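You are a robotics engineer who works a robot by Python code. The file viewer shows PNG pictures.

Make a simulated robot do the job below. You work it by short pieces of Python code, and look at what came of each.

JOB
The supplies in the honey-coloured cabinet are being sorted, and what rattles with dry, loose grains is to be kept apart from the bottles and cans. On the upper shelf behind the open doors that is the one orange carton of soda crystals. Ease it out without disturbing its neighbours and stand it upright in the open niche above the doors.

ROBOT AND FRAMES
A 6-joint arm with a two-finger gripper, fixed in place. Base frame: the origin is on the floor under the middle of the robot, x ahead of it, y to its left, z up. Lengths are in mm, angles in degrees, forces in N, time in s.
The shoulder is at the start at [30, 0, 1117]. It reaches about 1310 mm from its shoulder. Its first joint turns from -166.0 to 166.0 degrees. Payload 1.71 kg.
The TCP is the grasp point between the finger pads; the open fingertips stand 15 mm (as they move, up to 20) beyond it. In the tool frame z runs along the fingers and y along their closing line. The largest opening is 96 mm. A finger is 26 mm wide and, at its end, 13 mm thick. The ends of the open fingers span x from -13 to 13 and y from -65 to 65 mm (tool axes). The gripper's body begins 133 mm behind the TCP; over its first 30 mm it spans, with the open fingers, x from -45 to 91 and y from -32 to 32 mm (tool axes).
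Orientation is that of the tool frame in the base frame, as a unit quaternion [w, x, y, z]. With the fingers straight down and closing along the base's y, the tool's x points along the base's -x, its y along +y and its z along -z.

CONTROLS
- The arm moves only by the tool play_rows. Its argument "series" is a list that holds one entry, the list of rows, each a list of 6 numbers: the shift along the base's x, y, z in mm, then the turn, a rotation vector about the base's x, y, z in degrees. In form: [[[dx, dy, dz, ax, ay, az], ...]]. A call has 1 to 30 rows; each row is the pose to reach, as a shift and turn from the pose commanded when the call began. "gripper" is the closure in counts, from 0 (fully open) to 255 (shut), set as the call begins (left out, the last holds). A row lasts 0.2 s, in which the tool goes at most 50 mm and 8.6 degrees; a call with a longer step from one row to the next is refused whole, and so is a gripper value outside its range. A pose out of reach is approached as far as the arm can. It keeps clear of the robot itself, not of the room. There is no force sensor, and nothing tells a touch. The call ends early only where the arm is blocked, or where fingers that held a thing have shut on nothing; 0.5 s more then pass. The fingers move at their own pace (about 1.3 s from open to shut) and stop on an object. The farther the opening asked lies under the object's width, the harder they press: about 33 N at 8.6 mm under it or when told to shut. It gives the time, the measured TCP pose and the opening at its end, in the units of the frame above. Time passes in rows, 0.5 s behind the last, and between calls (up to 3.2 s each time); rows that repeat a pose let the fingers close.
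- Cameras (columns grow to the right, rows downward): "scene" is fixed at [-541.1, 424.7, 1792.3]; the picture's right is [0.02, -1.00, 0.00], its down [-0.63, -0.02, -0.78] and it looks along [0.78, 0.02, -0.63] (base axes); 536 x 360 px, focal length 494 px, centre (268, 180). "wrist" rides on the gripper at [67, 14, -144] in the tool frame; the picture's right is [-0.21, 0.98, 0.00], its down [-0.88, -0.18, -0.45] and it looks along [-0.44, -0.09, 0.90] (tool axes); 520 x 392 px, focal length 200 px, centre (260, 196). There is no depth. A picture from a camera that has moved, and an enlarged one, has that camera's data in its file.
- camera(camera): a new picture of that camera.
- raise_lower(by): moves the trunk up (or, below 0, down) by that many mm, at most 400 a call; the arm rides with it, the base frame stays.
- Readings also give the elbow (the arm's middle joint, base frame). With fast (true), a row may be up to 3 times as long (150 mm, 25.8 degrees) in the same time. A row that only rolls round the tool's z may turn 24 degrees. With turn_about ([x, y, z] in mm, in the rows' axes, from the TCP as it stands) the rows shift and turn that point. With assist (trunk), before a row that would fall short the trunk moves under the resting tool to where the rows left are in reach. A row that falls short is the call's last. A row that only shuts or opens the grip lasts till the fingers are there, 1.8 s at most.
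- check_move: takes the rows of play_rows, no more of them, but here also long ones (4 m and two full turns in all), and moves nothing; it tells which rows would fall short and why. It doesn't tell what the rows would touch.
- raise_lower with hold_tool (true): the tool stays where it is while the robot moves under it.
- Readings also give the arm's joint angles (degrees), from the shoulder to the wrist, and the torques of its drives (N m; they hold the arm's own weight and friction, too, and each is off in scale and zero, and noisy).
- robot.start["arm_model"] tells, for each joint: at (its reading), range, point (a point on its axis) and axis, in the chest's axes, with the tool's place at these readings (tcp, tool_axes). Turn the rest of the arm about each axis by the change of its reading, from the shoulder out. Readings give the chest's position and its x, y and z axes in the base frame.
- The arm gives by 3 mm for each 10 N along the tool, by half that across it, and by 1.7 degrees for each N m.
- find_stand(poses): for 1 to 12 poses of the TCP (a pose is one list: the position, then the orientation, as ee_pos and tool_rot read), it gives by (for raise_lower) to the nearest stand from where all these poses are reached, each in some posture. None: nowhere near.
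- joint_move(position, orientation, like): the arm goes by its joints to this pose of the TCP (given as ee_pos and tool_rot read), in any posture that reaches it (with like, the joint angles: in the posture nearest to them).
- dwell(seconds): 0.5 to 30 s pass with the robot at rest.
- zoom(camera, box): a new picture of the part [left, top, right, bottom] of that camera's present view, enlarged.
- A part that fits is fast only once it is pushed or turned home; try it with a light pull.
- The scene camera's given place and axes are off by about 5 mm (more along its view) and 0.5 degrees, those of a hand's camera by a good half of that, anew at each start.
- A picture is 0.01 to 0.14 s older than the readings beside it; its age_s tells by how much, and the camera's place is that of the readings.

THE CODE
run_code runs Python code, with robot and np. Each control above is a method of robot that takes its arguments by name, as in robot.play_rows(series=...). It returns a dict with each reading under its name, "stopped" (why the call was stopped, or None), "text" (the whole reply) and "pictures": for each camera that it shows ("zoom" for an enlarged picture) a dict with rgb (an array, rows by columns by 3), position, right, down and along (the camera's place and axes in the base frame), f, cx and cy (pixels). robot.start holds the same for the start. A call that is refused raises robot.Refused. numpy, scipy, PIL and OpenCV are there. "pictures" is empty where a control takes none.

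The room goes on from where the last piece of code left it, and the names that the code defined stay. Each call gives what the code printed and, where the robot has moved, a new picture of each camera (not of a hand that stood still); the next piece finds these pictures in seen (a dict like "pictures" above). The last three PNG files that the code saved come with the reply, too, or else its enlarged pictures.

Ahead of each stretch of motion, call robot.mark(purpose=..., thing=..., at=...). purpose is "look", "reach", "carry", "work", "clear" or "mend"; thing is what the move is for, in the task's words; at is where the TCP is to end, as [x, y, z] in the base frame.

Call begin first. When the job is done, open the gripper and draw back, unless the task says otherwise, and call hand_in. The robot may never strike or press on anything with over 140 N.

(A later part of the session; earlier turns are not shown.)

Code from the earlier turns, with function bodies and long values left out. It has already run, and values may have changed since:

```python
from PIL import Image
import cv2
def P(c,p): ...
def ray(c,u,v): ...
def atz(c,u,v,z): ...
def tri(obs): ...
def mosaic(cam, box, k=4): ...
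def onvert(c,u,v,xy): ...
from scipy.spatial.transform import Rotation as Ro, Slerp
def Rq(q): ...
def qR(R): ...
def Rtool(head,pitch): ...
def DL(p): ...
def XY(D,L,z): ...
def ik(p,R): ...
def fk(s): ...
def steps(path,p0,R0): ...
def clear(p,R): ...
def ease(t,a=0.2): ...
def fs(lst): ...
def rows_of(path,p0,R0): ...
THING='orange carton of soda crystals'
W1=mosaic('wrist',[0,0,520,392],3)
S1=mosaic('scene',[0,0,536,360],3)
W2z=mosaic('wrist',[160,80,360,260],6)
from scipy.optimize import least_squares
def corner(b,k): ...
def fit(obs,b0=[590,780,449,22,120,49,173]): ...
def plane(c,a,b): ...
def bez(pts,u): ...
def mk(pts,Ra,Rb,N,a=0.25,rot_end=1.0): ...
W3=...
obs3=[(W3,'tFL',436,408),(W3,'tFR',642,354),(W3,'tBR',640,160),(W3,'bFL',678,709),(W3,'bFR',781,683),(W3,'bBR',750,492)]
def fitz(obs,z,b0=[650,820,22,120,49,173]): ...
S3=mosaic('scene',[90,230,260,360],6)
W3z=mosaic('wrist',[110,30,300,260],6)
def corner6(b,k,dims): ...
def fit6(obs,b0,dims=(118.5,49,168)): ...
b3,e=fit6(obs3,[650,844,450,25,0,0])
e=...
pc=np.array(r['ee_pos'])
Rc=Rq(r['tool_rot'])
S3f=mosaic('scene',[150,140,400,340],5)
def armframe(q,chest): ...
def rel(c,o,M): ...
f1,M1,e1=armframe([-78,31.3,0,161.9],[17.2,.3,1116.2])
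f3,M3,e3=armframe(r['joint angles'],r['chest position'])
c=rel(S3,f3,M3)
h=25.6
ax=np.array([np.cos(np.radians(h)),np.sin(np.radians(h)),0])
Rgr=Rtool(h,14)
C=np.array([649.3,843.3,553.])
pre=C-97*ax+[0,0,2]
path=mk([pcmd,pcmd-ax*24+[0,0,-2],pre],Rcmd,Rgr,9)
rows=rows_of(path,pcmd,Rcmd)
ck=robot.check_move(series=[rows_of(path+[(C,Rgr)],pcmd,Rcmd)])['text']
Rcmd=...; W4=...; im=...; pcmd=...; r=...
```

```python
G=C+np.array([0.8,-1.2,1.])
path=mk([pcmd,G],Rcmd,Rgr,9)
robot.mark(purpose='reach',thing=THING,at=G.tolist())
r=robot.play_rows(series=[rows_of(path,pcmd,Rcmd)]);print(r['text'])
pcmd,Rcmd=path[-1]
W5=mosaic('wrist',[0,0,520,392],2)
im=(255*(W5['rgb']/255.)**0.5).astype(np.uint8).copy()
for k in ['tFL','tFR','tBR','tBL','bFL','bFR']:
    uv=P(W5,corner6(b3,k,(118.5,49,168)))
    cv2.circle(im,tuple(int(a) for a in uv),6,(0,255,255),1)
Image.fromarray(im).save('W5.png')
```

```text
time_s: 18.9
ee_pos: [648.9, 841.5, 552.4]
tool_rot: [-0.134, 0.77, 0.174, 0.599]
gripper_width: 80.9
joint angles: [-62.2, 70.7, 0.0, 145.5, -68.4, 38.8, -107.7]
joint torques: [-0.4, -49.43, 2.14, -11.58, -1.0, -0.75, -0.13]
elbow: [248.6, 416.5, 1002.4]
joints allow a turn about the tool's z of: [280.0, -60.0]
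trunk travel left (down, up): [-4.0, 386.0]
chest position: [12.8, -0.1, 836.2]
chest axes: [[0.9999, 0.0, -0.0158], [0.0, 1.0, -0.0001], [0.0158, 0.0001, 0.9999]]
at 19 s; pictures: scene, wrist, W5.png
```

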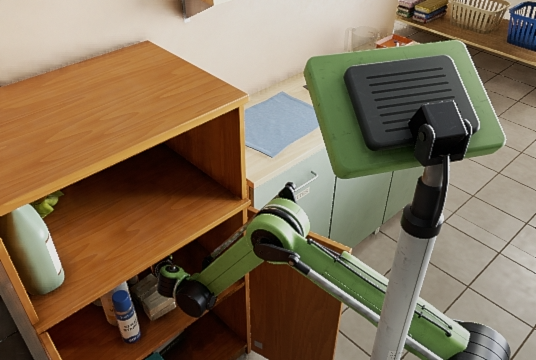

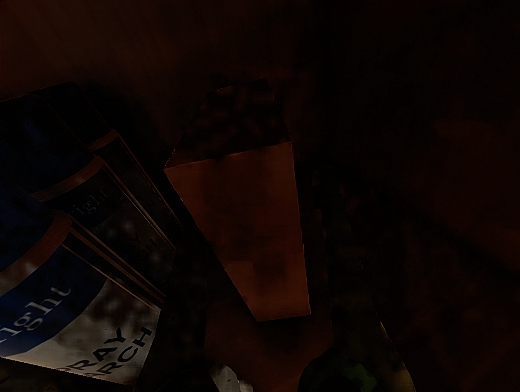

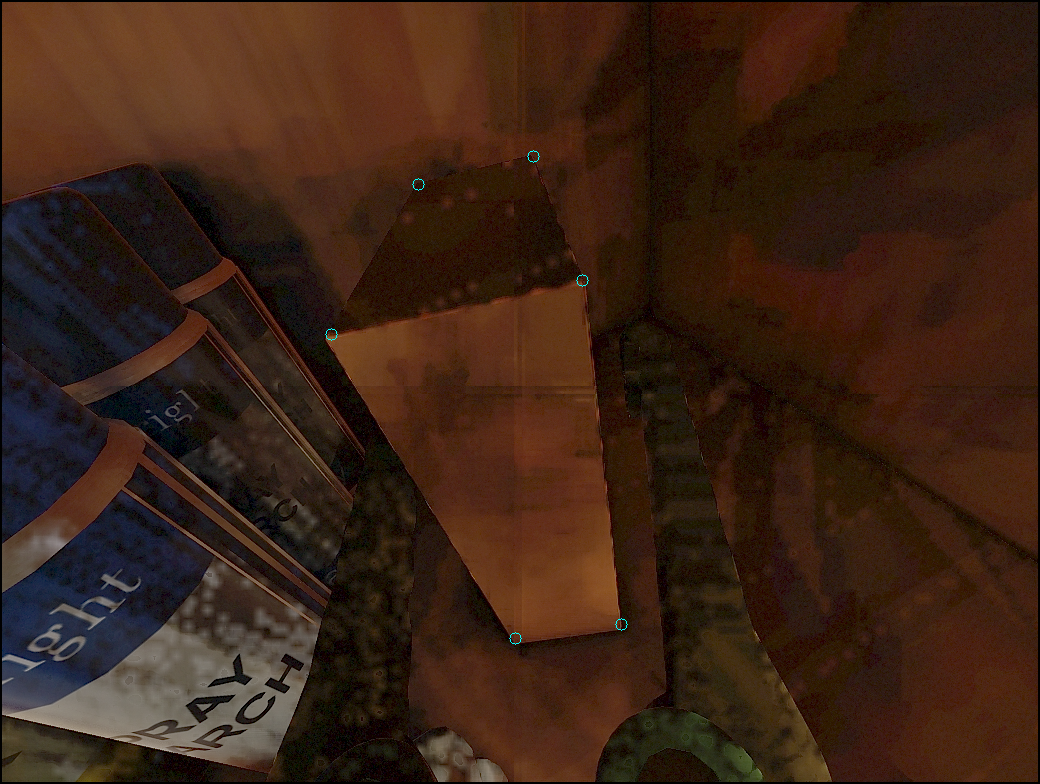

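```python
robot.mark(purpose='reach',thing=THING,at=G.tolist())
r=robot.play_rows(series=[[[0,0,0,0,0,0]]],gripper=255);print(r['text'])
pg=np.array(r['ee_pos']);Rgm=Rq(r['tool_rot'])
KS=['bFL','bFR','bBL','bBR','tFL','tFR','tBL','tBR']
boxT=Rgm.inv().apply(np.array([corner6(np.r_[b3[:4],0,0],k,(118.5,49,168)) for k in KS])-pg)
print(DL(G))
Rex=Rtool(18,21)
ctrl=[G,XY(1040,120,585),XY(860,85,565),XY(665,110,680),XY(655,120,725)]
N=20
us=np.linspace(0,1,400);pp=np.array([bez(ctrl,u) for u in us]);ss=np.r_[0,np.cumsum(np.linalg.norm(np.diff(pp,axis=0),axis=1))]
sl=Slerp([0,1],Ro.concatenate([Rcmd,Rex]))
path=[]
for i in range(1,N+1):
    e=ease(i/N,.25);path.append((bez(ctrl,np.interp(e*ss[-1],ss,us)),sl(np.clip((e-.25)/.6,0,1))))
def q24(p,R,zs=836.6):
    s=ik(p,R);rr=s[1]-100;dz=s[2]-zs;d=np.hypot(rr,dz)
    el=np.arctan2(dz,rr)+np.arccos((499**2+d*d-460.7**2)/(2*499*d))
    return np.array([s[0],90-np.degrees(el),np.degrees(np.arctan2(rr-499*np.cos(el),dz-499*np.sin(el)))])
for p,R in path:
    q=np.array([DL(a) for a in p+R.apply(boxT)])
    print(DL(p),'box',q.min(0),q.max(0),'cam',DL(p+R.apply([91,0,-133]))[[0,2]],q24(p,R))
rows=rows_of(path,pcmd,Rcmd)
print(robot.check_move(series=[rows])['text'])
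print(robot.check_move(series=[rows_of(path+[(XY(655,120,975),Rex),(XY(900,150,940),Rgr)],pcmd,Rcmd)])['text'])
```

```text
time_s: 20.5
ee_pos: [648.5, 841.9, 552.3]
tool_rot: [-0.134, 0.769, 0.176, 0.599]
gripper_width: 53.4
joint angles: [-62.2, 70.7, 0.0, 145.5, -68.2, 38.9, -107.9]
joint torques: [-0.3, -49.14, 0.23, -11.38, -0.75, -0.42, -0.1]
elbow: [248.6, 416.5, 1002.4]
joints allow a turn about the tool's z of: [280.0, -60.0]
trunk travel left (down, up): [-4.0, 386.0]
chest position: [12.7, -0.0, 836.2]
chest axes: [[0.9999, 0.0, -0.0157], [0.0, 1.0, -0.0002], [0.0157, 0.0002, 0.9999]]
[1055.1  135.8  554. ]
[1053.6  134.5  556.3] box [990.2  91.6 454.6] [1119.1  177.7  623.3] cam [952.7 676.7] [ 61.5  71.4 145.2]
[1046.9  131.2  561.1] box [983.5  88.3 459.4] [1112.4  174.3  628.2] cam [946.  681.6] [ 61.4  70.5 145.9]
[1033.5  126.7  566. ] box [970.   83.8 464.4] [1099.   169.9  633.1] cam [932.6 686.5] [ 61.3  69.1 147.4]
[1013.7  121.9  570.8] box [950.2  79.  469.1] [1079.1  165.1  637.8] cam [912.7 691.3] [ 61.4  67.3 149.5]
[987.7 117.1 576. ] box [924.2  74.2 474.3] [1053.1  160.3  643. ] cam [886.7 696.5] [ 61.6  65.3 152.3]
[958.6 113.  581.8] box [895.1  70.1 480.2] [1024.   156.2  648.9] cam [857.6 702.3] [ 62.   63.3 155.2]
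[929.4 109.9 588.2] box [865.9  66.2 486.4] [994.7 154.  655.3] cam [830.  709.7] [ 62.5  61.1 157.6]
[900.4 107.6 595.3] box [835.6  62.8 492.6] [966.5 152.9 663.2] cam [803.1 718.2] [ 63.3  58.9 159.8]
[871.6 106.  603.2] box [805.5  60.2 499.8] [938.5 152.5 672. ] cam [776.3 727.6] [ 64.1  56.7 161.7]
[843.  105.  612.1] box [775.7  58.2 508. ] [910.7 152.8 681.7] cam [749.9 737.9] [ 65.   54.4 163.4]
[814.8 104.7 622.1] box [746.3  56.8 517.2] [883.2 153.8 692.3] cam [723.8 749.2] [ 66.1  52.1 164.8]
[786.9 105.1 633.1] box [717.3  56.1 527.5] [856.1 155.4 704.1] cam [698.1 761.6] [ 67.3  49.6 166. ]
[759.6 106.  645.3] box [688.9  56.  539. ] [829.5 157.6 717. ] cam [673.  775.1] [ 68.6  47.  166.8]
[732.9 107.6 658.9] box [661.2  56.5 551.9] [803.5 160.4 731.3] cam [648.5 790. ] [ 70.   44.2 167.2]
[707.2 109.9 674.1] box [634.4  57.8 566.5] [778.4 163.9 747.2] cam [625.1 806.4] [ 71.5  41.1 167. ]
[685.3 112.6 689.5] box [612.2  60.2 581.7] [756.6 167.  762.8] cam [603.7 822.2] [ 72.9  38.3 166.8]
[669.7 115.3 703.2] box [596.6  62.9 595.4] [741.  169.7 776.5] cam [588.1 835.8] [ 74.   35.9 166.3]
[660.1 117.7 714.5] box [587.   65.3 606.7] [731.4 172.  787.7] cam [578.5 847.1] [ 74.8  33.9 165.4]
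[655.9 119.4 722.2] box [582.8  67.  614.4] [727.2 173.7 795.4] cam [574.3 854.8] [ 75.2  32.7 164.6]
[655. 120. 725.] box [581.9  67.6 617.2] [726.3 174.4 798.2] cam [573.4 857.6] [ 75.3  32.2 164.2]
every row is in reach
would fall short: row 21, 22 (row 21: the arm would meet the robot's body; short by 166.0 mm and 0.0 degrees; another posture of the arm reaches the last pose; with assist the robot looks for a place from which the rows are in reach)
at 21 s; pictures: scene, wrist
```

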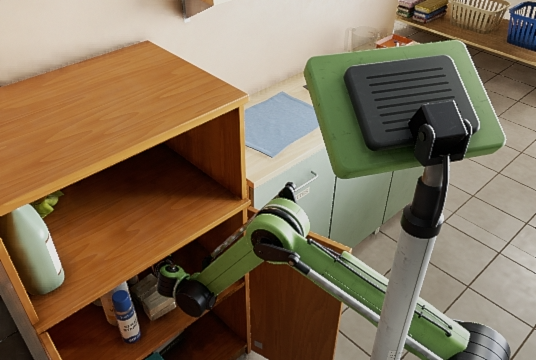

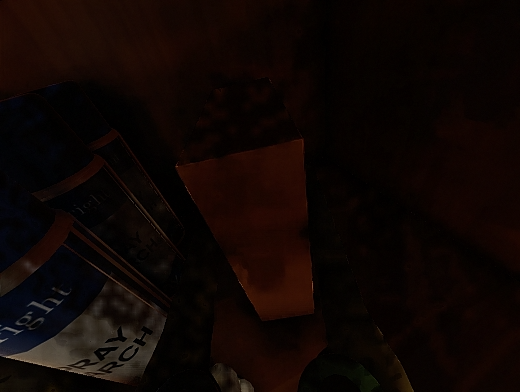

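```python
rr=robot.camera(camera='wrist');print(rr['text'])
W6=mosaic('wrist',[110,50,420,392],4)
im=(255*np.clip(W6['rgb']/110.,0,1)**0.5).astype(np.uint8).copy()
for k in ['tFL','tFR','tBR','tBL','bFL','bFR']:
    uv=P(W6,corner6(b3,k,(118.5,49,168)))
    cv2.circle(im,tuple(int(a) for a in uv),6,(0,255,255),1)
Image.fromarray(im).save('W6.png')
```

```text
taken
at 21 s; pictures: W6.png
```

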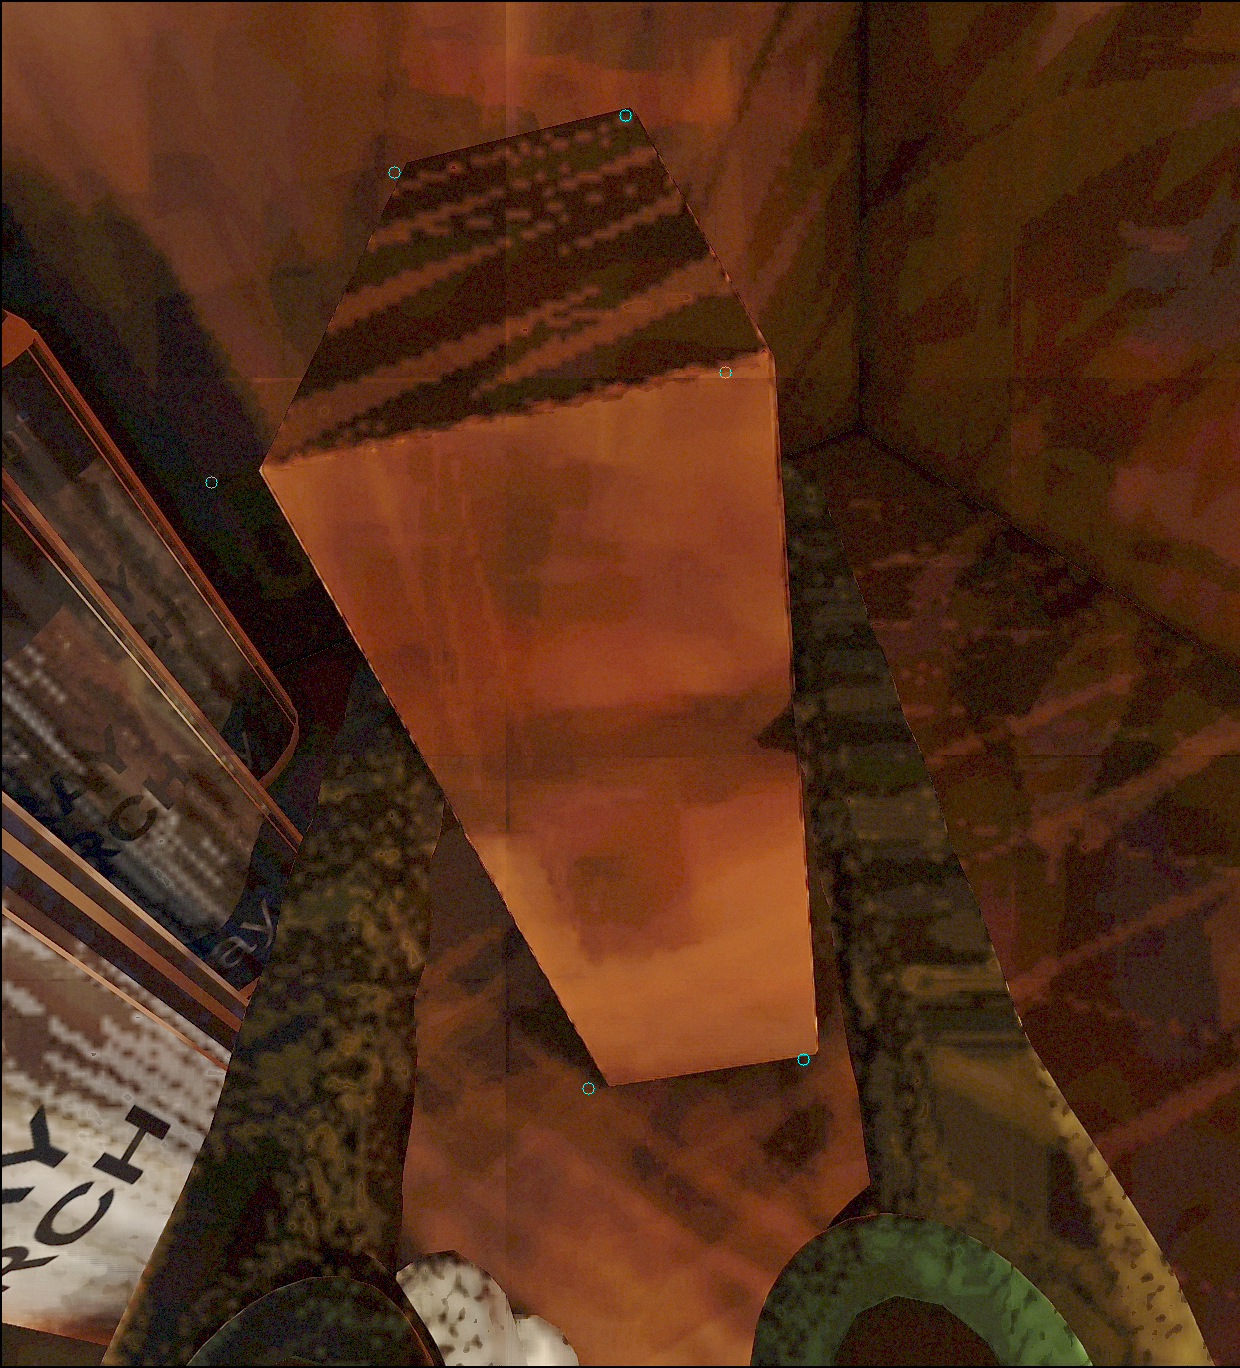

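```python
def mkarc(ctrl,Ra,Rb,N,a=.25,r0=0,r1=1):
    us=np.linspace(0,1,400);pp=np.array([bez(ctrl,u) for u in us]);ss=np.r_[0,np.cumsum(np.linalg.norm(np.diff(pp,axis=0),axis=1))]
    sl=Slerp([0,1],Ro.concatenate([Ra,Rb]));out=[]
    for i in range(1,N+1):
        e=ease(i/N,a);out.append((bez(ctrl,np.interp(e*ss[-1],ss,us)),sl(np.clip((e-r0)/(r1-r0),0,1))))
    return out
obs6=[(W6,'tFL',260,469),(W6,'tFR',771,349),(W6,'tBR',632,106),(W6,'tBL',406,162),(W6,'bFL',609,1087),(W6,'bFR',819,1053)]
b6,e=fit6(obs6,b3);print(b6,e)
boxT=Rgm.inv().apply(np.array([corner6(b6,k,(118.5,49,168)) for k in KS])-pg)
def show(name,k=2,g=.6):
    W=mosaic('wrist',[0,0,520,392],k)
    im=(255*(W['rgb']/255.)**g).astype(np.uint8).copy()
    for q in np.array(r['ee_pos'])+Rq(r['tool_rot']).apply(boxT):
        cv2.circle(im,tuple(int(a) for a in P(W,q)),6,(0,255,255),1)
    Image.fromarray(im).save(name);return W
path=mkarc([G,XY(1045,122,582),XY(930,112,588)],Rcmd,Rcmd,9)
robot.mark(purpose='carry',thing=THING,at=path[-1][0].tolist())
r=robot.play_rows(series=[rows_of(path,pcmd,Rcmd)]);print(r['text'])
pcmd,Rcmd=path[-1]
W7=show('W7.png')
```

```text
[651.1 840.  451.6  26.8   0.4  -0.4] [-5.9 -2.9  4.6  1.7  3.9  3.5 -2.8  5.9 -2.2 -4.2  3.4 -3.6]
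time_s: 22.7
ee_pos: [575.3, 734.9, 588.7]
tool_rot: [-0.135, 0.77, 0.175, 0.598]
gripper_width: 53.4
joint angles: [-63.5, 60.2, 0.0, 158.2, -68.7, 40.1, -107.1]
joint torques: [-0.84, -44.98, 0.49, -9.23, -1.64, -0.86, 0.01]
elbow: [223.9, 387.0, 1083.0]
joints allow a turn about the tool's z of: [280.0, -60.0]
trunk travel left (down, up): [-4.0, 386.0]
chest position: [12.8, 0.1, 836.2]
chest axes: [[0.9999, 0.0, -0.0158], [0.0, 1.0, -0.0004], [0.0158, 0.0004, 0.9999]]
at 23 s; pictures: scene, wrist, W7.png
```

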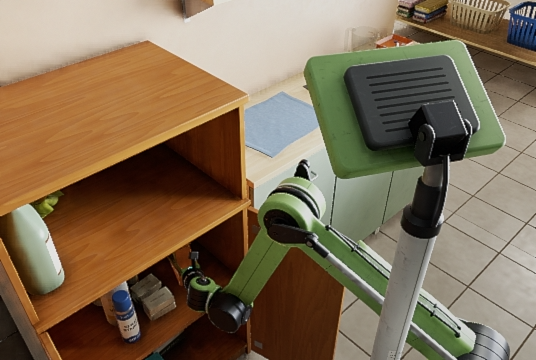

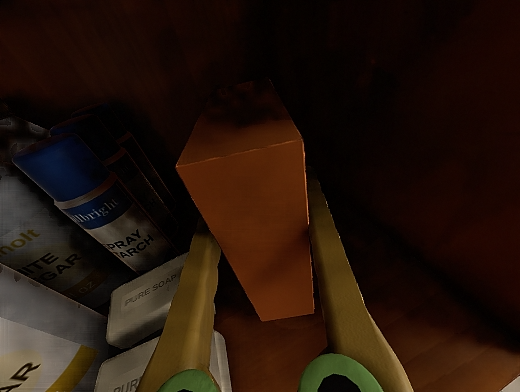

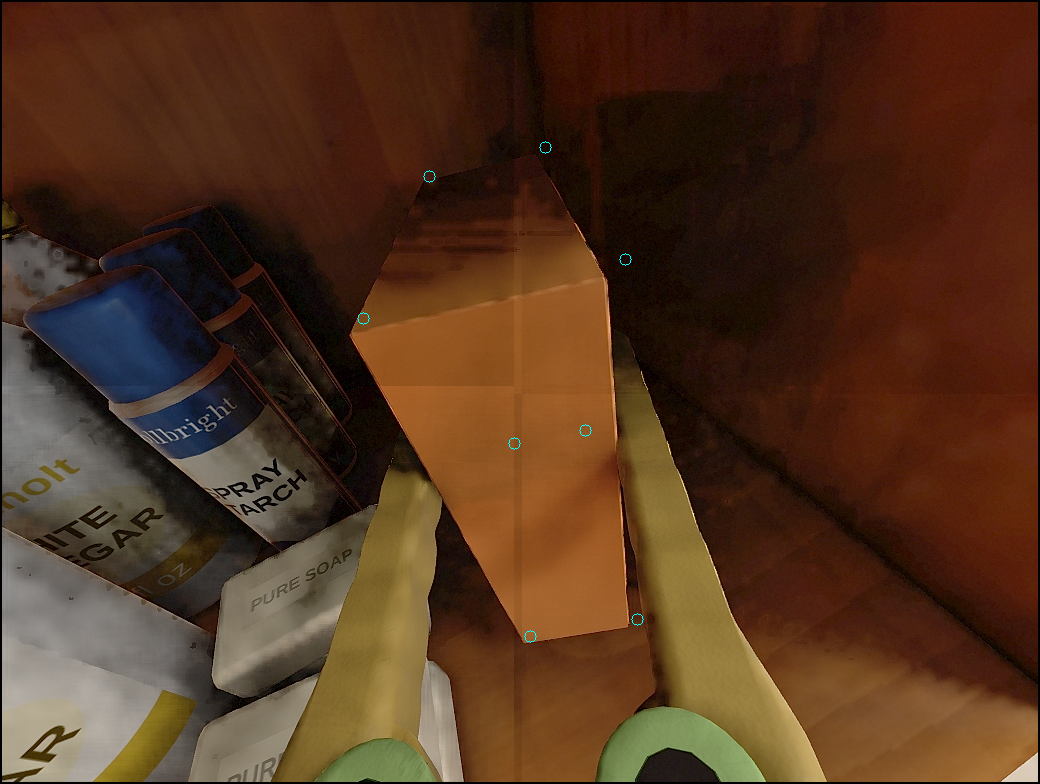

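```python
Rex=Rtool(19,22)
path=mkarc([pcmd,XY(800,115,625),XY(660,125,675),XY(650,125,724)],Rcmd,Rex,14,r1=.65)
for p,R in path:
    q=np.array([DL(a) for a in p+R.apply(boxT)])
    print(DL(p),'box',q.min(0),q.max(0),'cam',DL(p+R.apply([91,0,-133]))[[0,2]],q24(p,R))
rows=rows_of(path,pcmd,Rcmd)
ck=robot.check_move(series=[rows])['text'];print(ck)
if ck.startswith('every') and max(q24(*a)[2] for a in path)<166:
    robot.mark(purpose='carry',thing=THING,at=path[-1][0].tolist())
    r=robot.play_rows(series=[rows]);print(r['text'])
    pcmd,Rcmd=path[-1]
    W8=show('W8.png',3,.8)
    S8=mosaic('scene',[90,200,300,360],6)
    Image.fromarray((255*(S8['rgb']/255.)**0.7).astype(np.uint8)).save('S8.png')
    print(np.array([DL(a) for a in np.array(r['ee_pos'])+Rq(r['tool_rot']).apply(boxT)]))
```

```text
[925.8 112.1 589.2] box [862.7  67.5 488.1] [991.4 151.2 656.8] cam [825.3 710. ] [ 62.7  61.  158.2]
[913.3 112.4 592.8] box [849.3  67.2 491.2] [979.5 152.2 660.9] cam [814.  714.5] [ 63.1  59.9 158.9]
[892.5 113.  599. ] box [827.1  66.8 496.5] [959.6 154.  667.8] cam [795.3 722.2] [ 63.8  58.2 160.1]
[864.6 114.  607.6] box [797.3  66.5 504. ] [932.8 156.5 677.5] cam [770.2 732.9] [ 64.9  55.8 161.6]
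[835.7 115.2 617. ] box [766.5  66.3 512.3] [905.1 159.3 688. ] cam [744.4 744.3] [ 66.1  53.3 163. ]
[807.1 116.5 626.9] box [736.1  66.2 521.1] [877.6 162.2 699.1] cam [718.8 756.2] [ 67.3  50.8 164.1]
[778.6 117.8 637.6] box [705.9  66.2 530.7] [850.2 165.3 710.7] cam [693.5 768.8] [ 68.6  48.2 164.9]
[750.6 119.3 649.1] box [676.1  66.4 541.2] [823.1 168.4 723.2] cam [668.6 782.2] [ 70.   45.4 165.5]
[723.  120.9 661.8] box [647.6  67.1 553.3] [796.1 170.9 736.4] cam [642.9 796. ] [ 71.4  42.7 166.1]
[696.4 122.4 676.2] box [621.   68.7 567.8] [769.5 172.4 750.9] cam [616.2 810.4] [ 72.9  40.  166.7]
[672.4 123.8 692.9] box [597.   70.1 584.5] [745.5 173.8 767.6] cam [592.2 827.1] [ 74.3  36.9 166.7]
[657.4 124.7 708.4] box [581.9  71.  600. ] [730.5 174.7 783.1] cam [577.2 842.6] [ 75.2  34.2 165.8]
[651.2 125.  719.8] box [575.7  71.2 611.4] [724.3 175.  794.5] cam [571. 854.] [ 75.6  32.3 164.7]
[650. 125. 724.] box [574.6  71.3 615.6] [723.1 175.  798.7] cam [569.8 858.2] [ 75.7  31.6 164.2]
every row is in reach
at 23 s; pictures: scene, wrist
```

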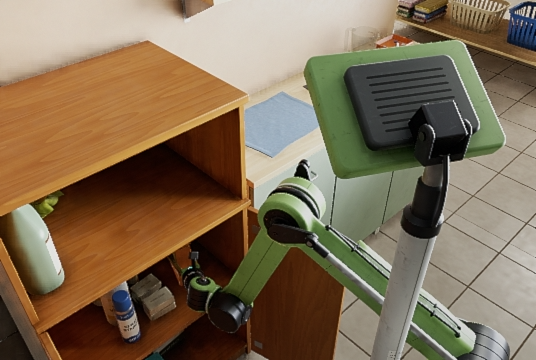

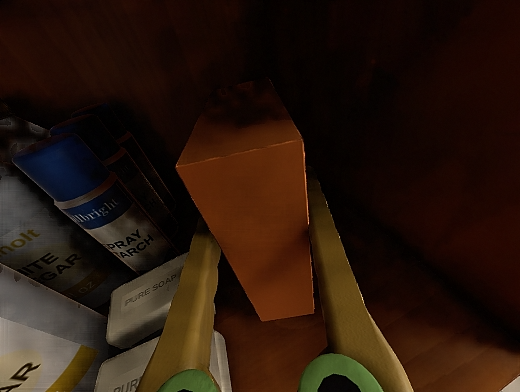

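```python
Rex=Rtool(19,25)
path=mkarc([pcmd,XY(800,118,622),XY(660,135,677),XY(650,130,722)],Rcmd,Rex,14,r1=.75)
for p,R in path:
    q=np.array([DL(a) for a in p+R.apply(boxT)])
    print(DL(p),'box',q.min(0),q.max(0),'cam',DL(p+R.apply([91,0,-133]))[[0,2]],q24(p,R))
rows=rows_of(path,pcmd,Rcmd)
ck=robot.check_move(series=[rows])['text'];print(ck)
if ck.startswith('every') and max(q24(*a)[2] for a in path)<166:
    robot.mark(purpose='carry',thing=THING,at=path[-1][0].tolist())
    r=robot.play_rows(series=[rows]);print(r['text'])
    pcmd,Rcmd=path[-1]
    W8=show('W8.png',3,.8)
    S8=mosaic('scene',[90,200,300,360],6)
    Image.fromarray((255*(S8['rgb']/255.)**0.7).astype(np.uint8)).save('S8.png')
    print(np.array([DL(a) for a in np.array(r['ee_pos'])+Rq(r['tool_rot']).apply(boxT)]))
```

```text
[925.8 112.2 589.1] box [862.6  67.6 488. ] [991.5 151.3 656.7] cam [825.3 709.9] [ 62.7  61.  158.2]
[913.3 112.8 592.5] box [849.1  67.6 490.7] [979.6 152.7 660.7] cam [814.2 714.4] [ 63.1  59.9 158.9]
[892.5 114.  598.3] box [826.6  67.8 495.6] [959.9 155.  667.5] cam [795.8 722.1] [ 63.9  58.1 160.1]
[864.6 115.8 606.7] box [796.5  68.3 502.6] [933.4 158.4 677.1] cam [771.1 732.8] [ 64.9  55.7 161.5]
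[835.9 117.8 615.9] box [765.6  69.  510.5] [906.  162.1 687.7] cam [745.7 744.5] [ 66.1  53.1 162.7]
[807.3 120.  625.8] box [734.9  69.8 519.1] [878.8 166.  698.8] cam [720.7 756.7] [ 67.3  50.5 163.7]
[779.1 122.3 636.5] box [704.6  70.8 528.6] [851.8 169.9 710.7] cam [695.9 769.7] [ 68.7  47.8 164.5]
[751.2 124.6 648.1] box [674.7  71.7 539.1] [825.2 173.9 723.4] cam [671.6 783.4] [ 70.1  44.9 164.8]
[723.9 126.9 660.9] box [645.4  72.7 550.8] [798.9 177.9 737.3] cam [647.8 798.3] [ 71.5  41.8 164.8]
[697.4 128.9 675.3] box [617.7  73.9 564.6] [773.1 181.  752.4] cam [623.6 814. ] [ 73.   38.7 164.7]
[673.3 130.5 691.7] box [593.6  75.5 581. ] [749.  182.6 768.8] cam [599.5 830.4] [ 74.4  35.6 164.6]
[657.9 130.9 706.8] box [578.2  75.9 596.1] [733.6 183.  783.9] cam [584.1 845.5] [ 75.3  32.9 163.8]
[651.3 130.4 717.9] box [571.6  75.4 607.2] [727.  182.5 795. ] cam [577.5 856.6] [ 75.7  31.  162.7]
[650. 130. 722.] box [570.3  75.  611.3] [725.7 182.1 799.1] cam [576.2 860.7] [ 75.7  30.3 162.3]
every row is in reach
time_s: 26.0
ee_pos: [365.5, 551.4, 721.7]
tool_rot: [-0.091, 0.833, 0.14, 0.527]
gripper_width: 53.4
joint angles: [-77.3, 29.6, 0.0, 162.2, -61.8, 61.2, -104.5]
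joint torques: [0.14, -27.56, 0.98, -7.52, -1.93, -0.81, -0.15]
elbow: [83.5, 240.5, 1271.6]
joints allow a turn about the tool's z of: [270.0, -60.0]
trunk travel left (down, up): [-4.0, 386.0]
chest position: [12.6, -0.0, 836.2]
chest axes: [[0.9999, 0.0, -0.0156], [0.0, 1.0, -0.0003], [0.0156, 0.0003, 0.9999]]
[[588.7 183.8 634.4]
 [568.4 139.2 634.1]
 [694.4 135.7 610.9]
 [674.1  91.1 610.6]
 [618.6 169.  799.1]
 [598.2 124.5 798.8]
 [724.3 120.9 775.6]
 [703.9  76.3 775.3]]
at 26 s; pictures: scene, wrist, W8.png, S8.png
```

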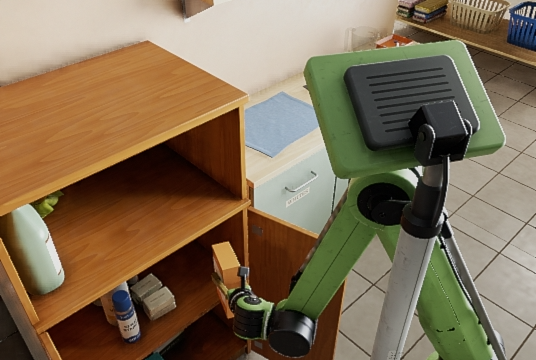

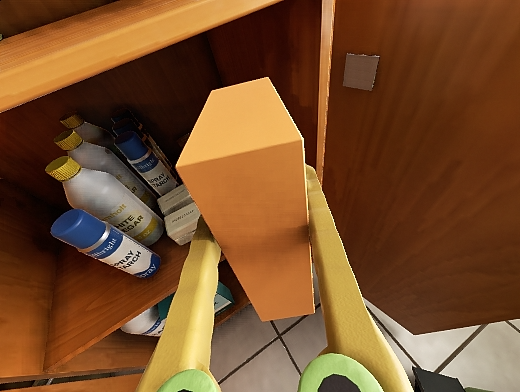

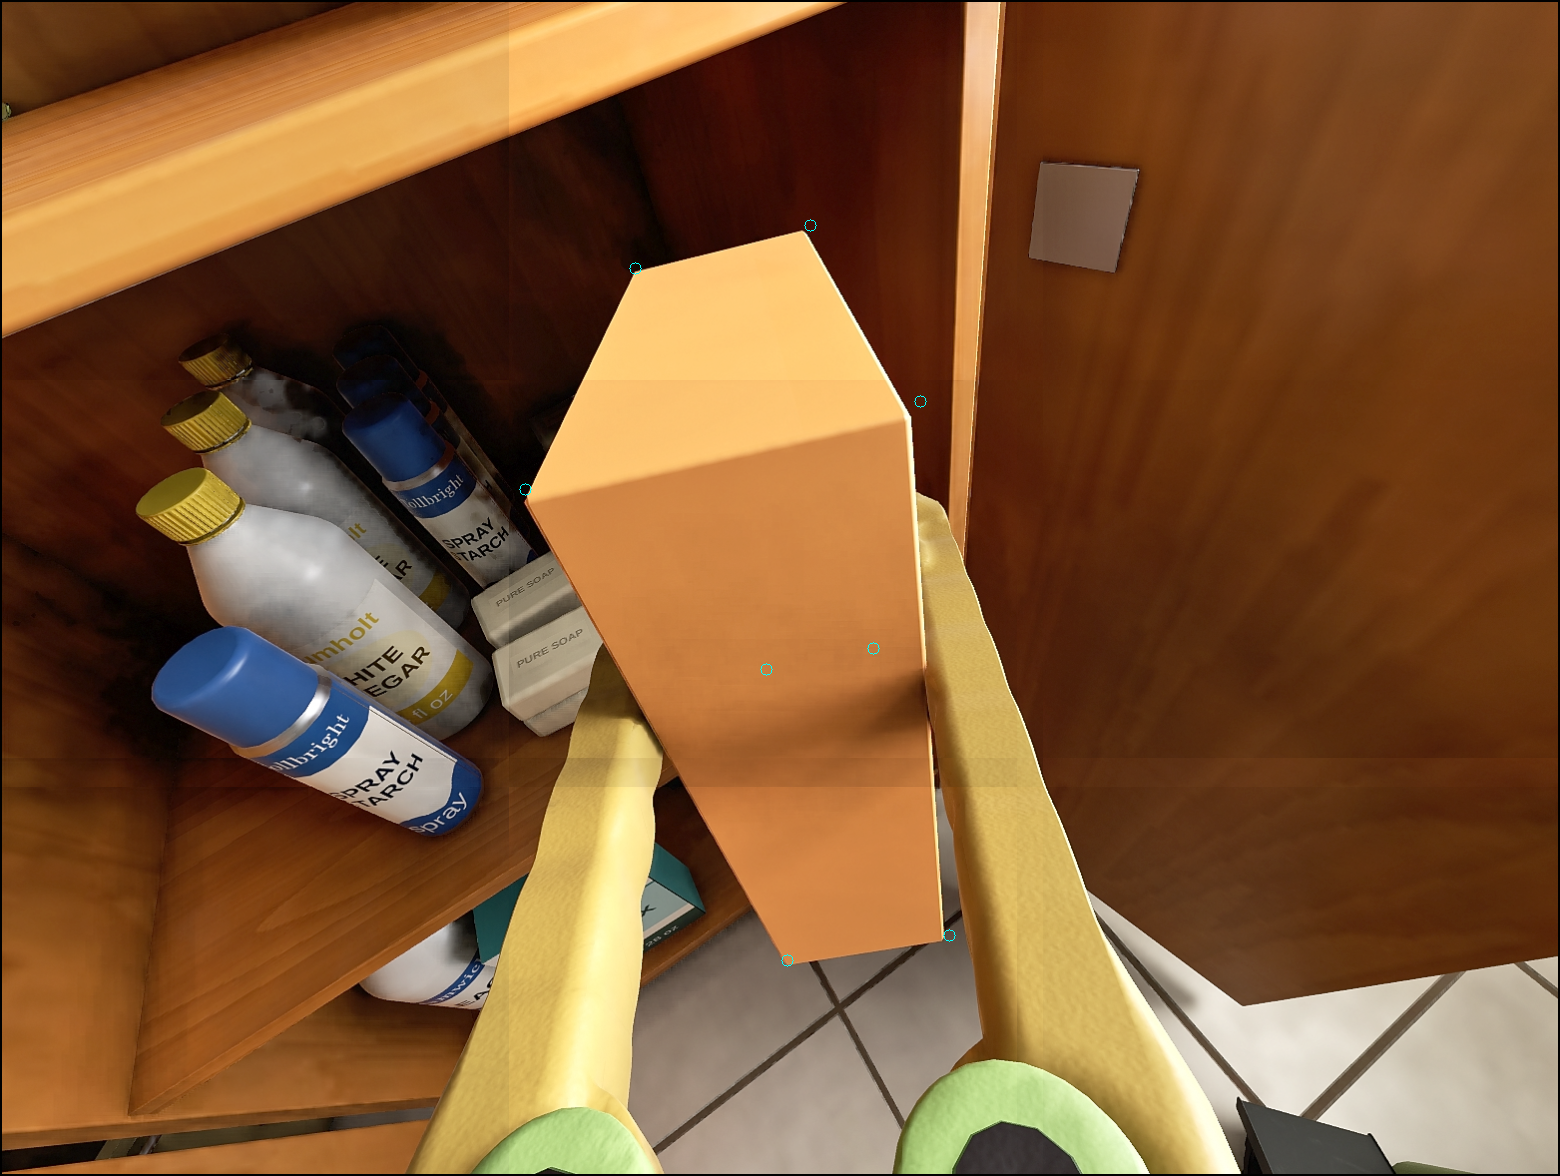

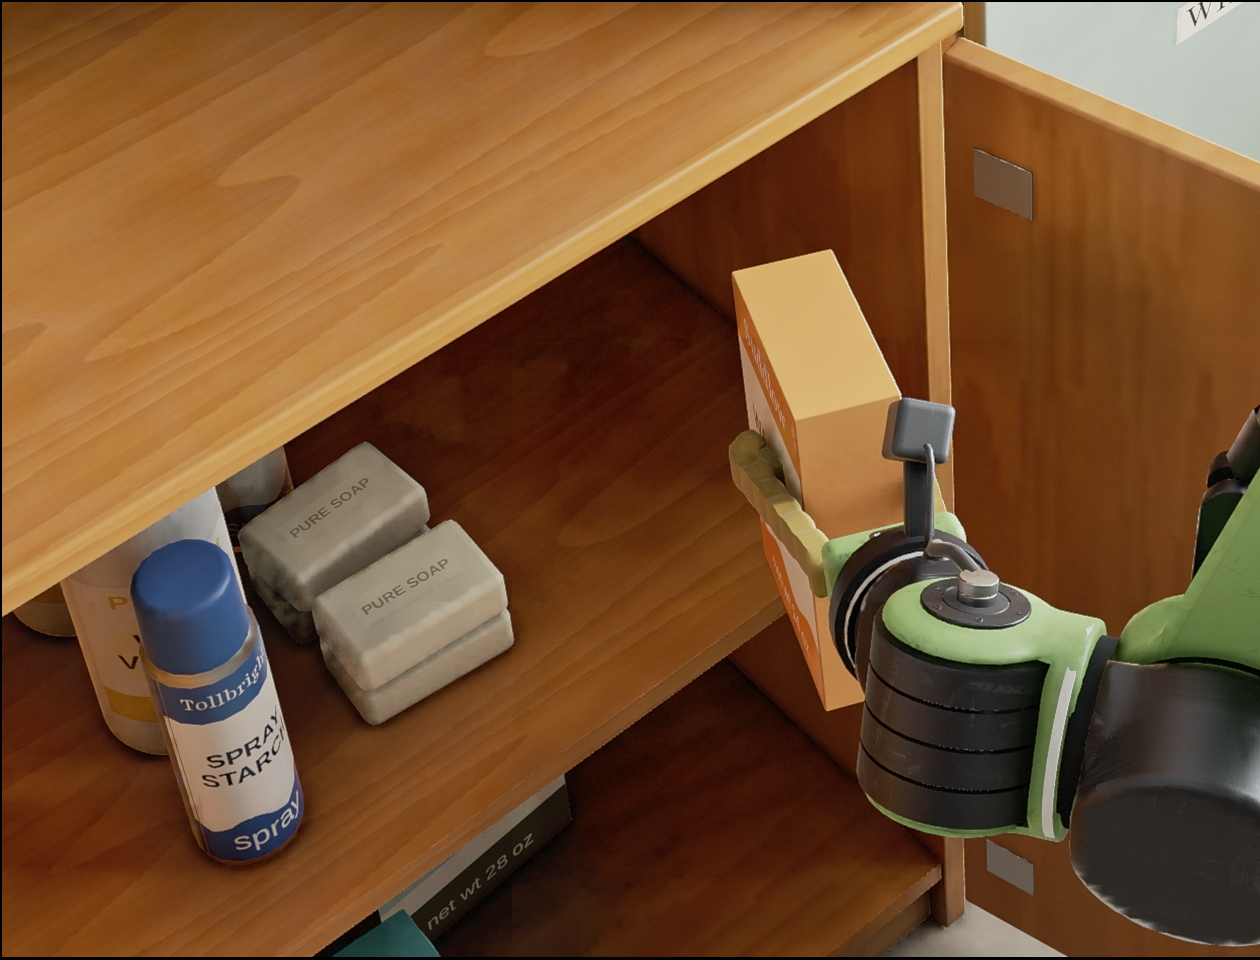

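```python
def line2(c1,a1,b1,c2,a2,b2):
    n1,d1=plane(c1,a1,b1);n2,d2=plane(c2,a2,b2)
    return [DL(np.linalg.solve(np.array([n1,n2,[-.7071,.7071,0]]),[d1,d2,L])) for L in(100,250)]
print('lower edge',line2(W1,(955,552),(300,905),W8,(3,337),(845,3)))
print('top edge',line2(W1,(940,540),(300,872),W8,(3,220),(675,3)))
print('back line',line2(W1,(745,235),(410,380),W8,(12,118),(460,3)))
print('rear soap',P(W8,atz(W2z,196,230,504)),P(W4,atz(W2z,196,230,504)),DL(atz(W2z,196,230,504)),DL(atz(W4,646,440,504)),DL(atz(W8,531,412,504)))
W8z=mosaic('wrist',[0,0,260,180],5)
Image.fromarray((255*(W8z['rgb']/255.)**0.7).astype(np.uint8)).save('W8z.png')
```

```text
lower edge [array([747.4, 100. , 807.3]), array([747.9, 250. , 806.9])]
top edge [array([753.4, 100. , 819.3]), array([753. , 250. , 823.6])]
back line [array([1232. ,  100. ,  804.6]), array([1214.3,  250. ,  813.6])]
rear soap [529.  418.4] [645.8 442.5] [1186.5  178.   504. ] [1189.8  177.1  504. ] [1196.7  172.9  504. ]
at 26 s; pictures: W8z.png
```

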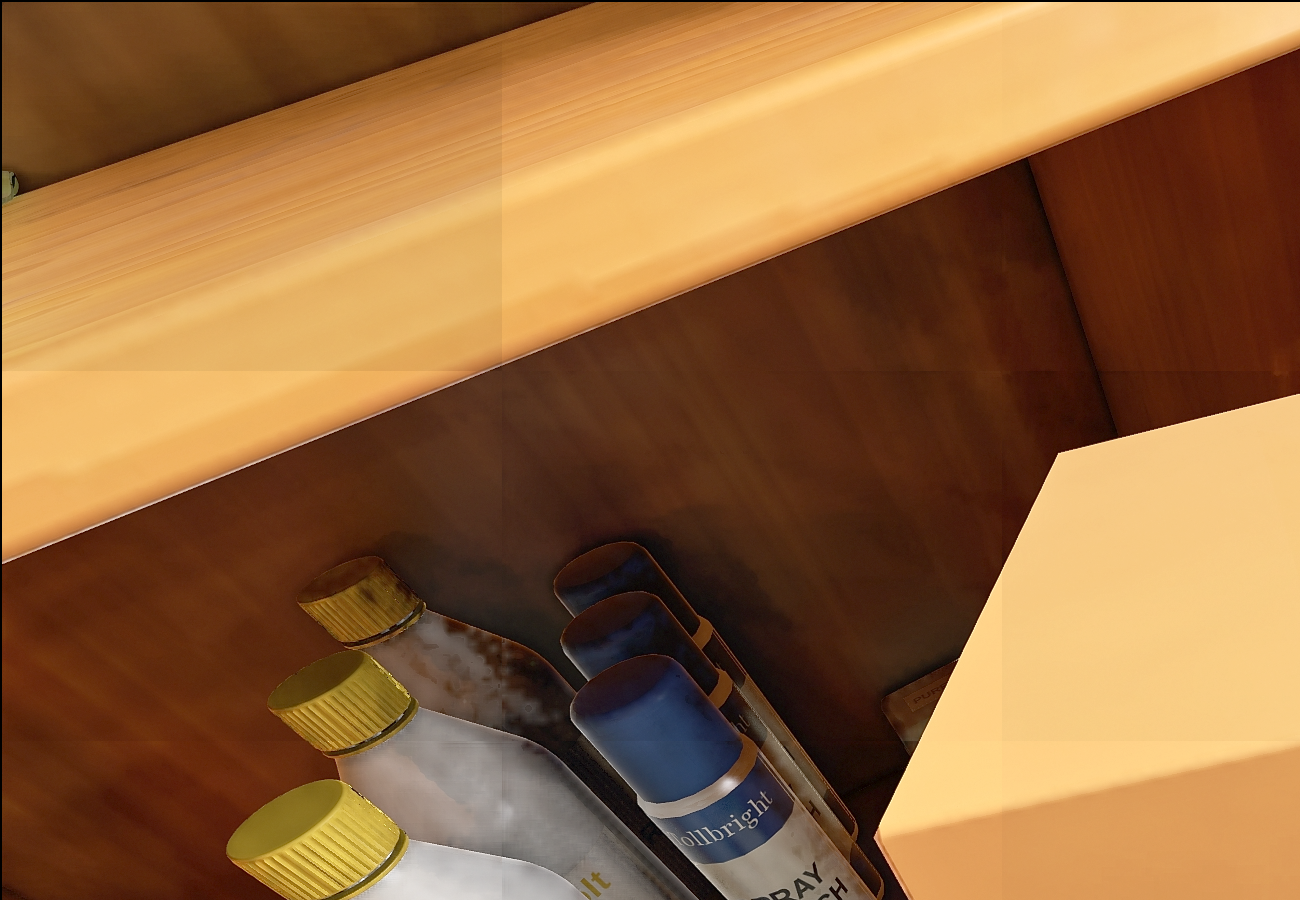

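```python
robot.mark(purpose='carry',thing=THING,at=(pcmd+[0,0,255]).tolist())
r=robot.raise_lower(by=255);print(r['text'])
pcmd=pcmd+[0,0,255]
W9=show('W9.png',3,.9)
S9=mosaic('scene',[0,60,300,360],4)
Image.fromarray((255*(S9['rgb']/255.)**0.8).astype(np.uint8)).save('S9.png')
```

```text
time_s: 29.9
ee_pos: [366.1, 550.7, 975.2]
tool_rot: [-0.091, 0.833, 0.14, 0.528]
gripper_width: 53.4
joint angles: [-77.7, 29.9, 0.0, 162.6, -62.0, 61.6, -104.3]
joint torques: [0.38, -29.02, 0.84, -6.22, -1.98, -0.71, -0.21]
elbow: [81.8, 243.2, 1523.5]
trunk travel left (down, up): [-259.0, 131.0]
chest position: [17.9, -0.4, 1092.4]
chest axes: [[0.9999, 0.0, -0.0156], [0.0, 1.0, -0.0002], [0.0156, 0.0002, 0.9999]]
at 30 s; pictures: scene, wrist, W9.png, S9.png
```

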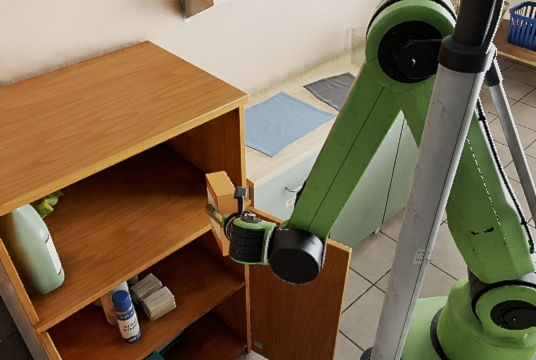

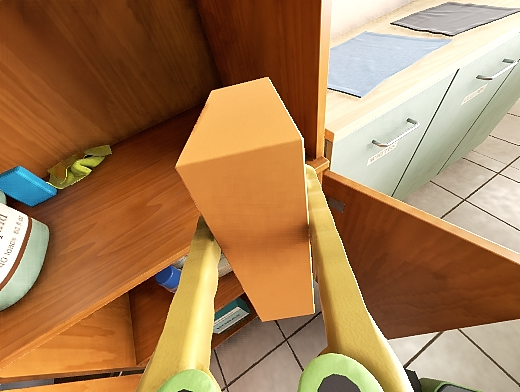

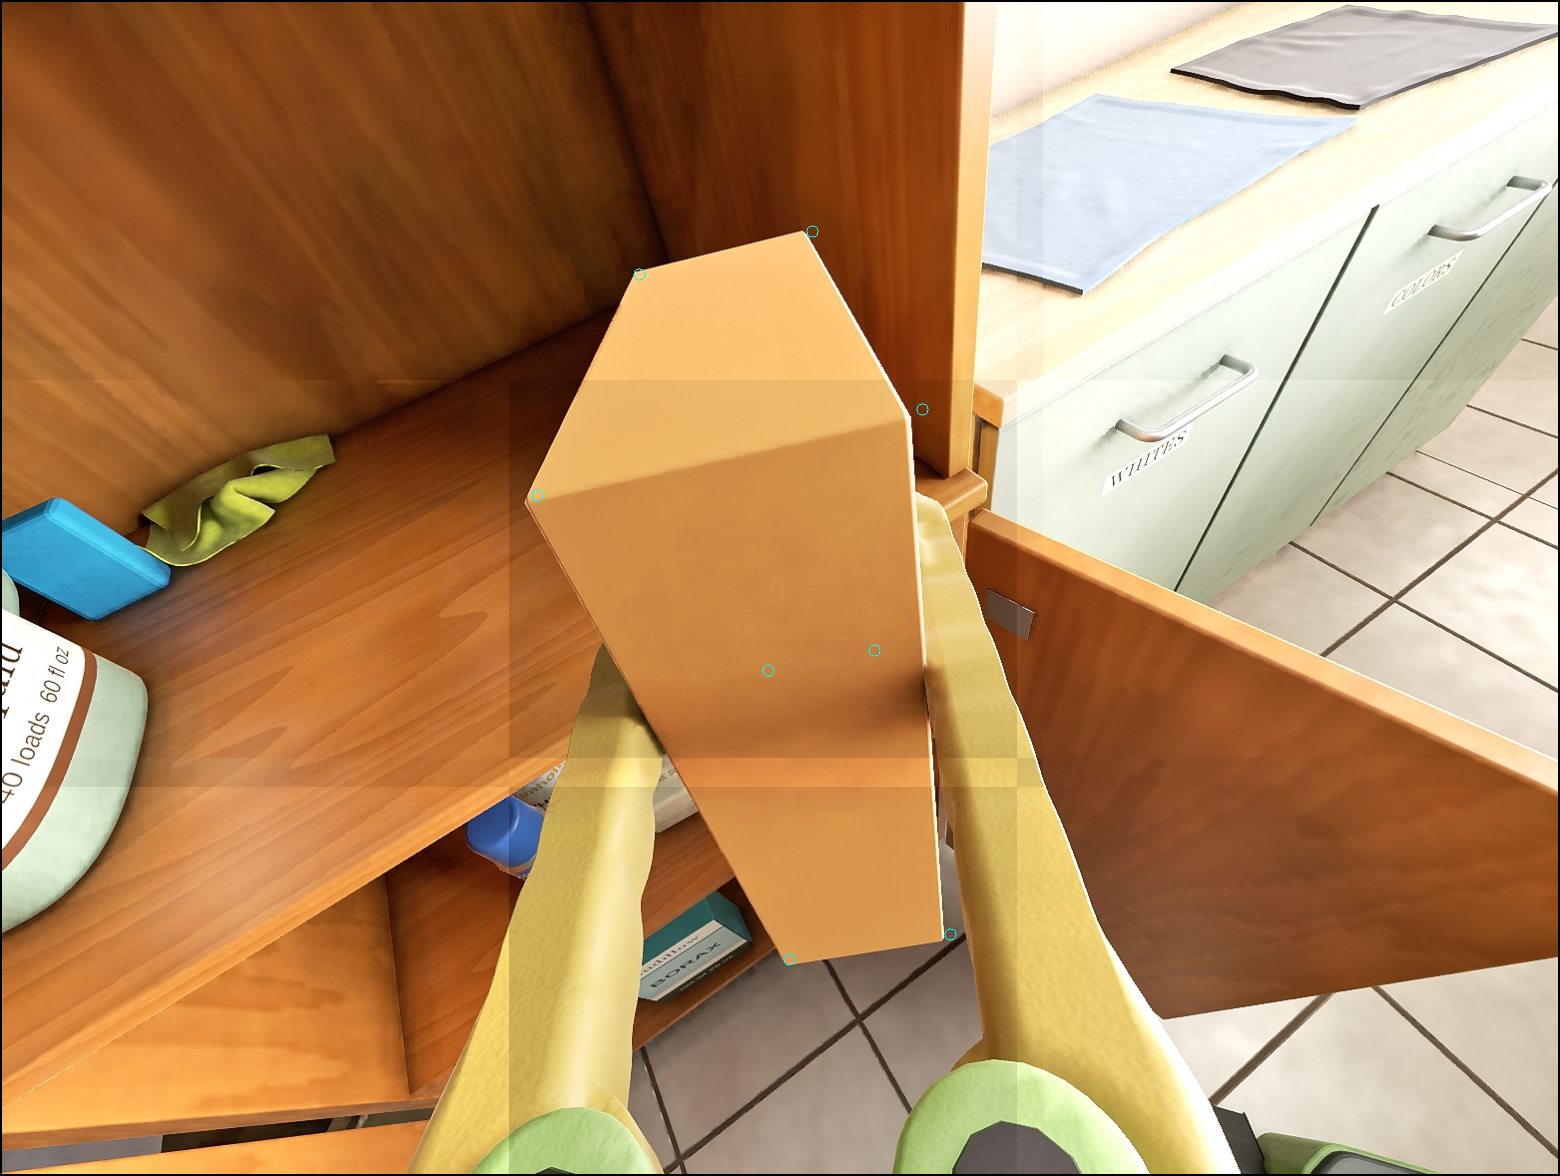

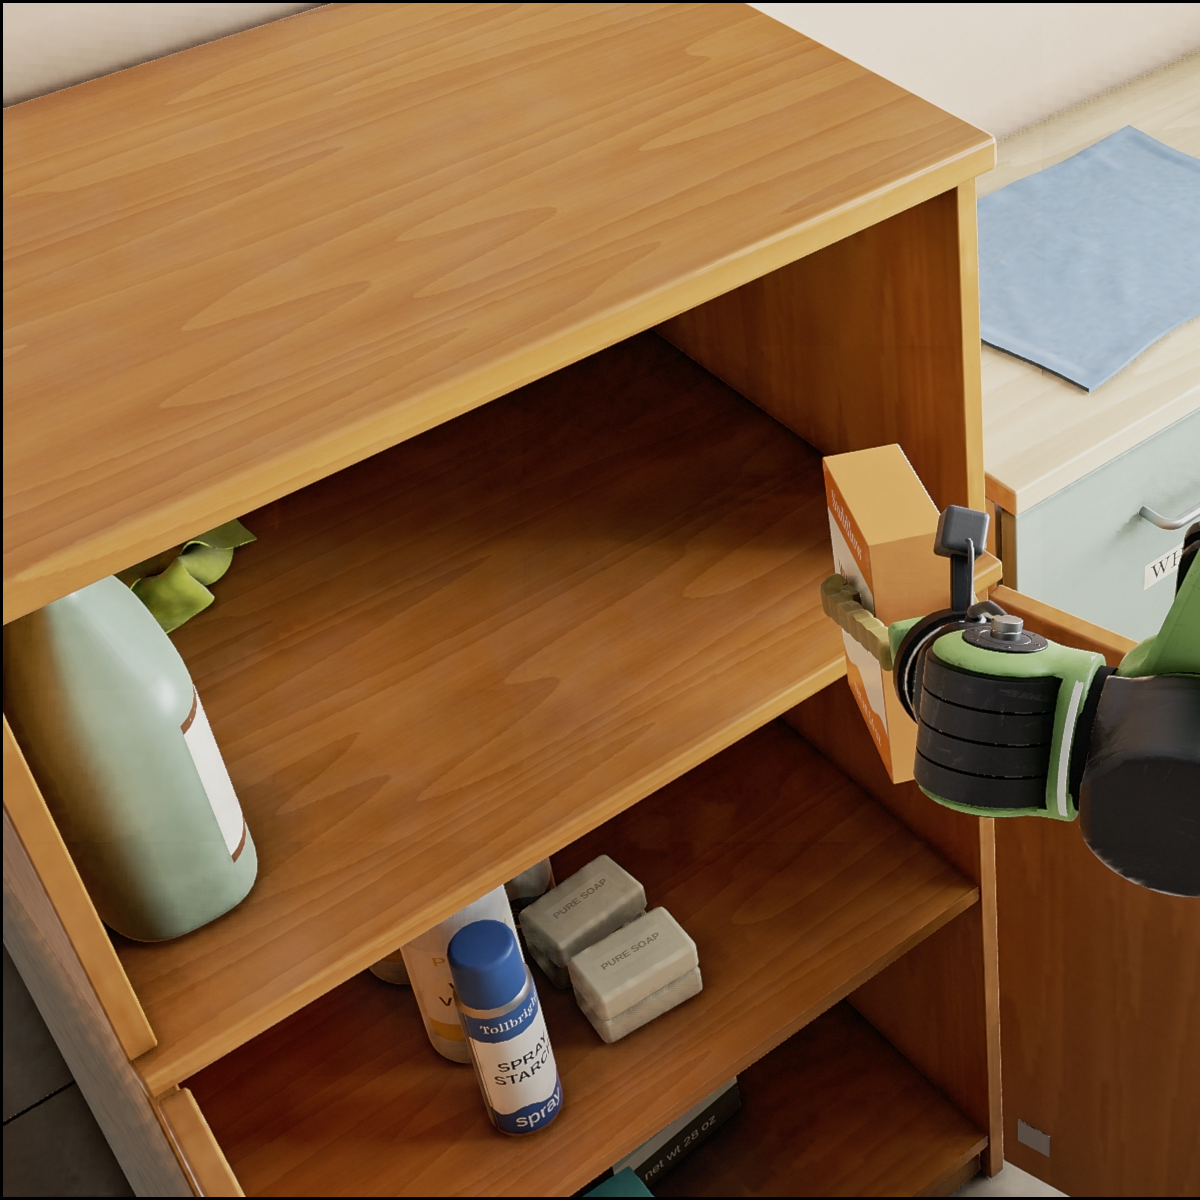

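```python
Rpl=Rtool(36,14)
T=XY(905,175,941)
path=mkarc([pcmd,XY(800,160,977),XY(895,175,972),T],Rcmd,Rpl,13,r0=.1,r1=.85)
for p,R in path:
    q=np.array([DL(a) for a in p+R.apply(boxT)])
    print(DL(p),'box',q.min(0),q.max(0),'cam',DL(p+R.apply([91,0,-133]))[[0,2]],q24(p,R,1092.8))
rows=rows_of(path,pcmd,Rcmd)
ck=robot.check_move(series=[rows_of(path+[(T-[0,0,20],Rpl)],pcmd,Rcmd)])['text'];print(ck)
if ck.startswith('every'):
    robot.mark(purpose='carry',thing=THING,at=T.tolist())
    r=robot.play_rows(series=[rows]);print(r['text'])
    pcmd,Rcmd=path[-1]
    W10=show('W10.png',3,.8)
    S10=mosaic('scene',[60,130,260,300],6)
    Image.fromarray((255*(S10['rgb']/255.)**0.7).astype(np.uint8)).save('S10.png')
```

```text
[654.1 130.8 977. ] box [574.5  75.8 866.3] [ 729.9  182.9 1054.1] cam [ 580.4 1115.7] [ 75.5  30.7 162.1]
[666.6 133.3 977. ] box [586.9  78.3 866.2] [ 742.3  185.4 1054.1] cam [ 592.8 1115.7] [ 75.1  31.3 161.1]
[687.3 137.4 976.9] box [608.5  83.5 866.6] [ 762.7  188.2 1053.5] cam [ 611.6 1114.7] [ 74.2  32.4 160.1]
[714.1 142.6 976.6] box [637.3  91.3 867.3] [ 788.3  190.3 1052.1] cam [ 633.5 1112.2] [ 72.9  34.1 159.4]
[741.1 147.7 976. ] box [666.6  99.2 868. ] [ 814.   192.3 1050.4] cam [ 655.8 1109.3] [ 71.6  35.8 158.8]
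[768.1 152.7 975.1] box [696.1 107.  868.4] [ 839.6  194.3 1048.2] cam [ 678.3 1105.9] [ 70.3  37.6 158. ]
[795.1 157.6 973.7] box [725.8 114.7 868.3] [ 864.9  196.1 1045.4] cam [ 701. 1102.] [ 69.1  39.5 157.2]
[822.1 162.4 971.5] box [755.6 122.3 867.6] [ 890.   197.8 1041.7] cam [ 723.8 1097.2] [ 67.9  41.5 156.4]
[849.  166.9 968. ] box [785.6 129.7 865.6] [ 914.9  199.3 1036.7] cam [ 746.7 1091. ] [ 66.7  43.6 155.6]
[875.2 171.2 962. ] box [814.7 136.2 861.1] [ 939.1  201.1 1029.5] cam [ 769.5 1082.5] [ 65.6  45.9 154.8]
[894.3 173.9 953.6] box [833.8 139.  852.7] [ 958.3  203.9 1021.1] cam [ 788.6 1074.1] [ 65.3  47.8 153.8]
[903.3 174.9 944.8] box [842.8 140.  843.9] [ 967.2  204.9 1012.3] cam [ 797.5 1065.3] [ 65.1  49.2 153.7]
[905. 175. 941.] box [844.5 140.1 840.1] [ 969.   204.9 1008.4] cam [ 799.3 1061.5] [ 65.1  49.7 153.8]
every row is in reach
time_s: 33.0
ee_pos: [512.6, 761.8, 939.4]
tool_rot: [-0.188, 0.752, 0.243, 0.583]
gripper_width: 53.4
joint angles: [-66.5, 48.6, 0.0, 154.2, -64.5, 33.3, -112.2]
joint torques: [-1.08, -41.25, 1.45, -10.31, -1.34, -1.02, -0.15]
elbow: [179.6, 344.4, 1421.8]
joints allow a turn about the tool's z of: [280.0, -60.0]
trunk travel left (down, up): [-259.0, 131.0]
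chest position: [18.1, -0.3, 1092.4]
chest axes: [[0.9999, 0.0, -0.0157], [0.0, 1.0, -0.0003], [0.0157, 0.0003, 0.9999]]
at 33 s; pictures: scene, wrist, W10.png, S10.png
```

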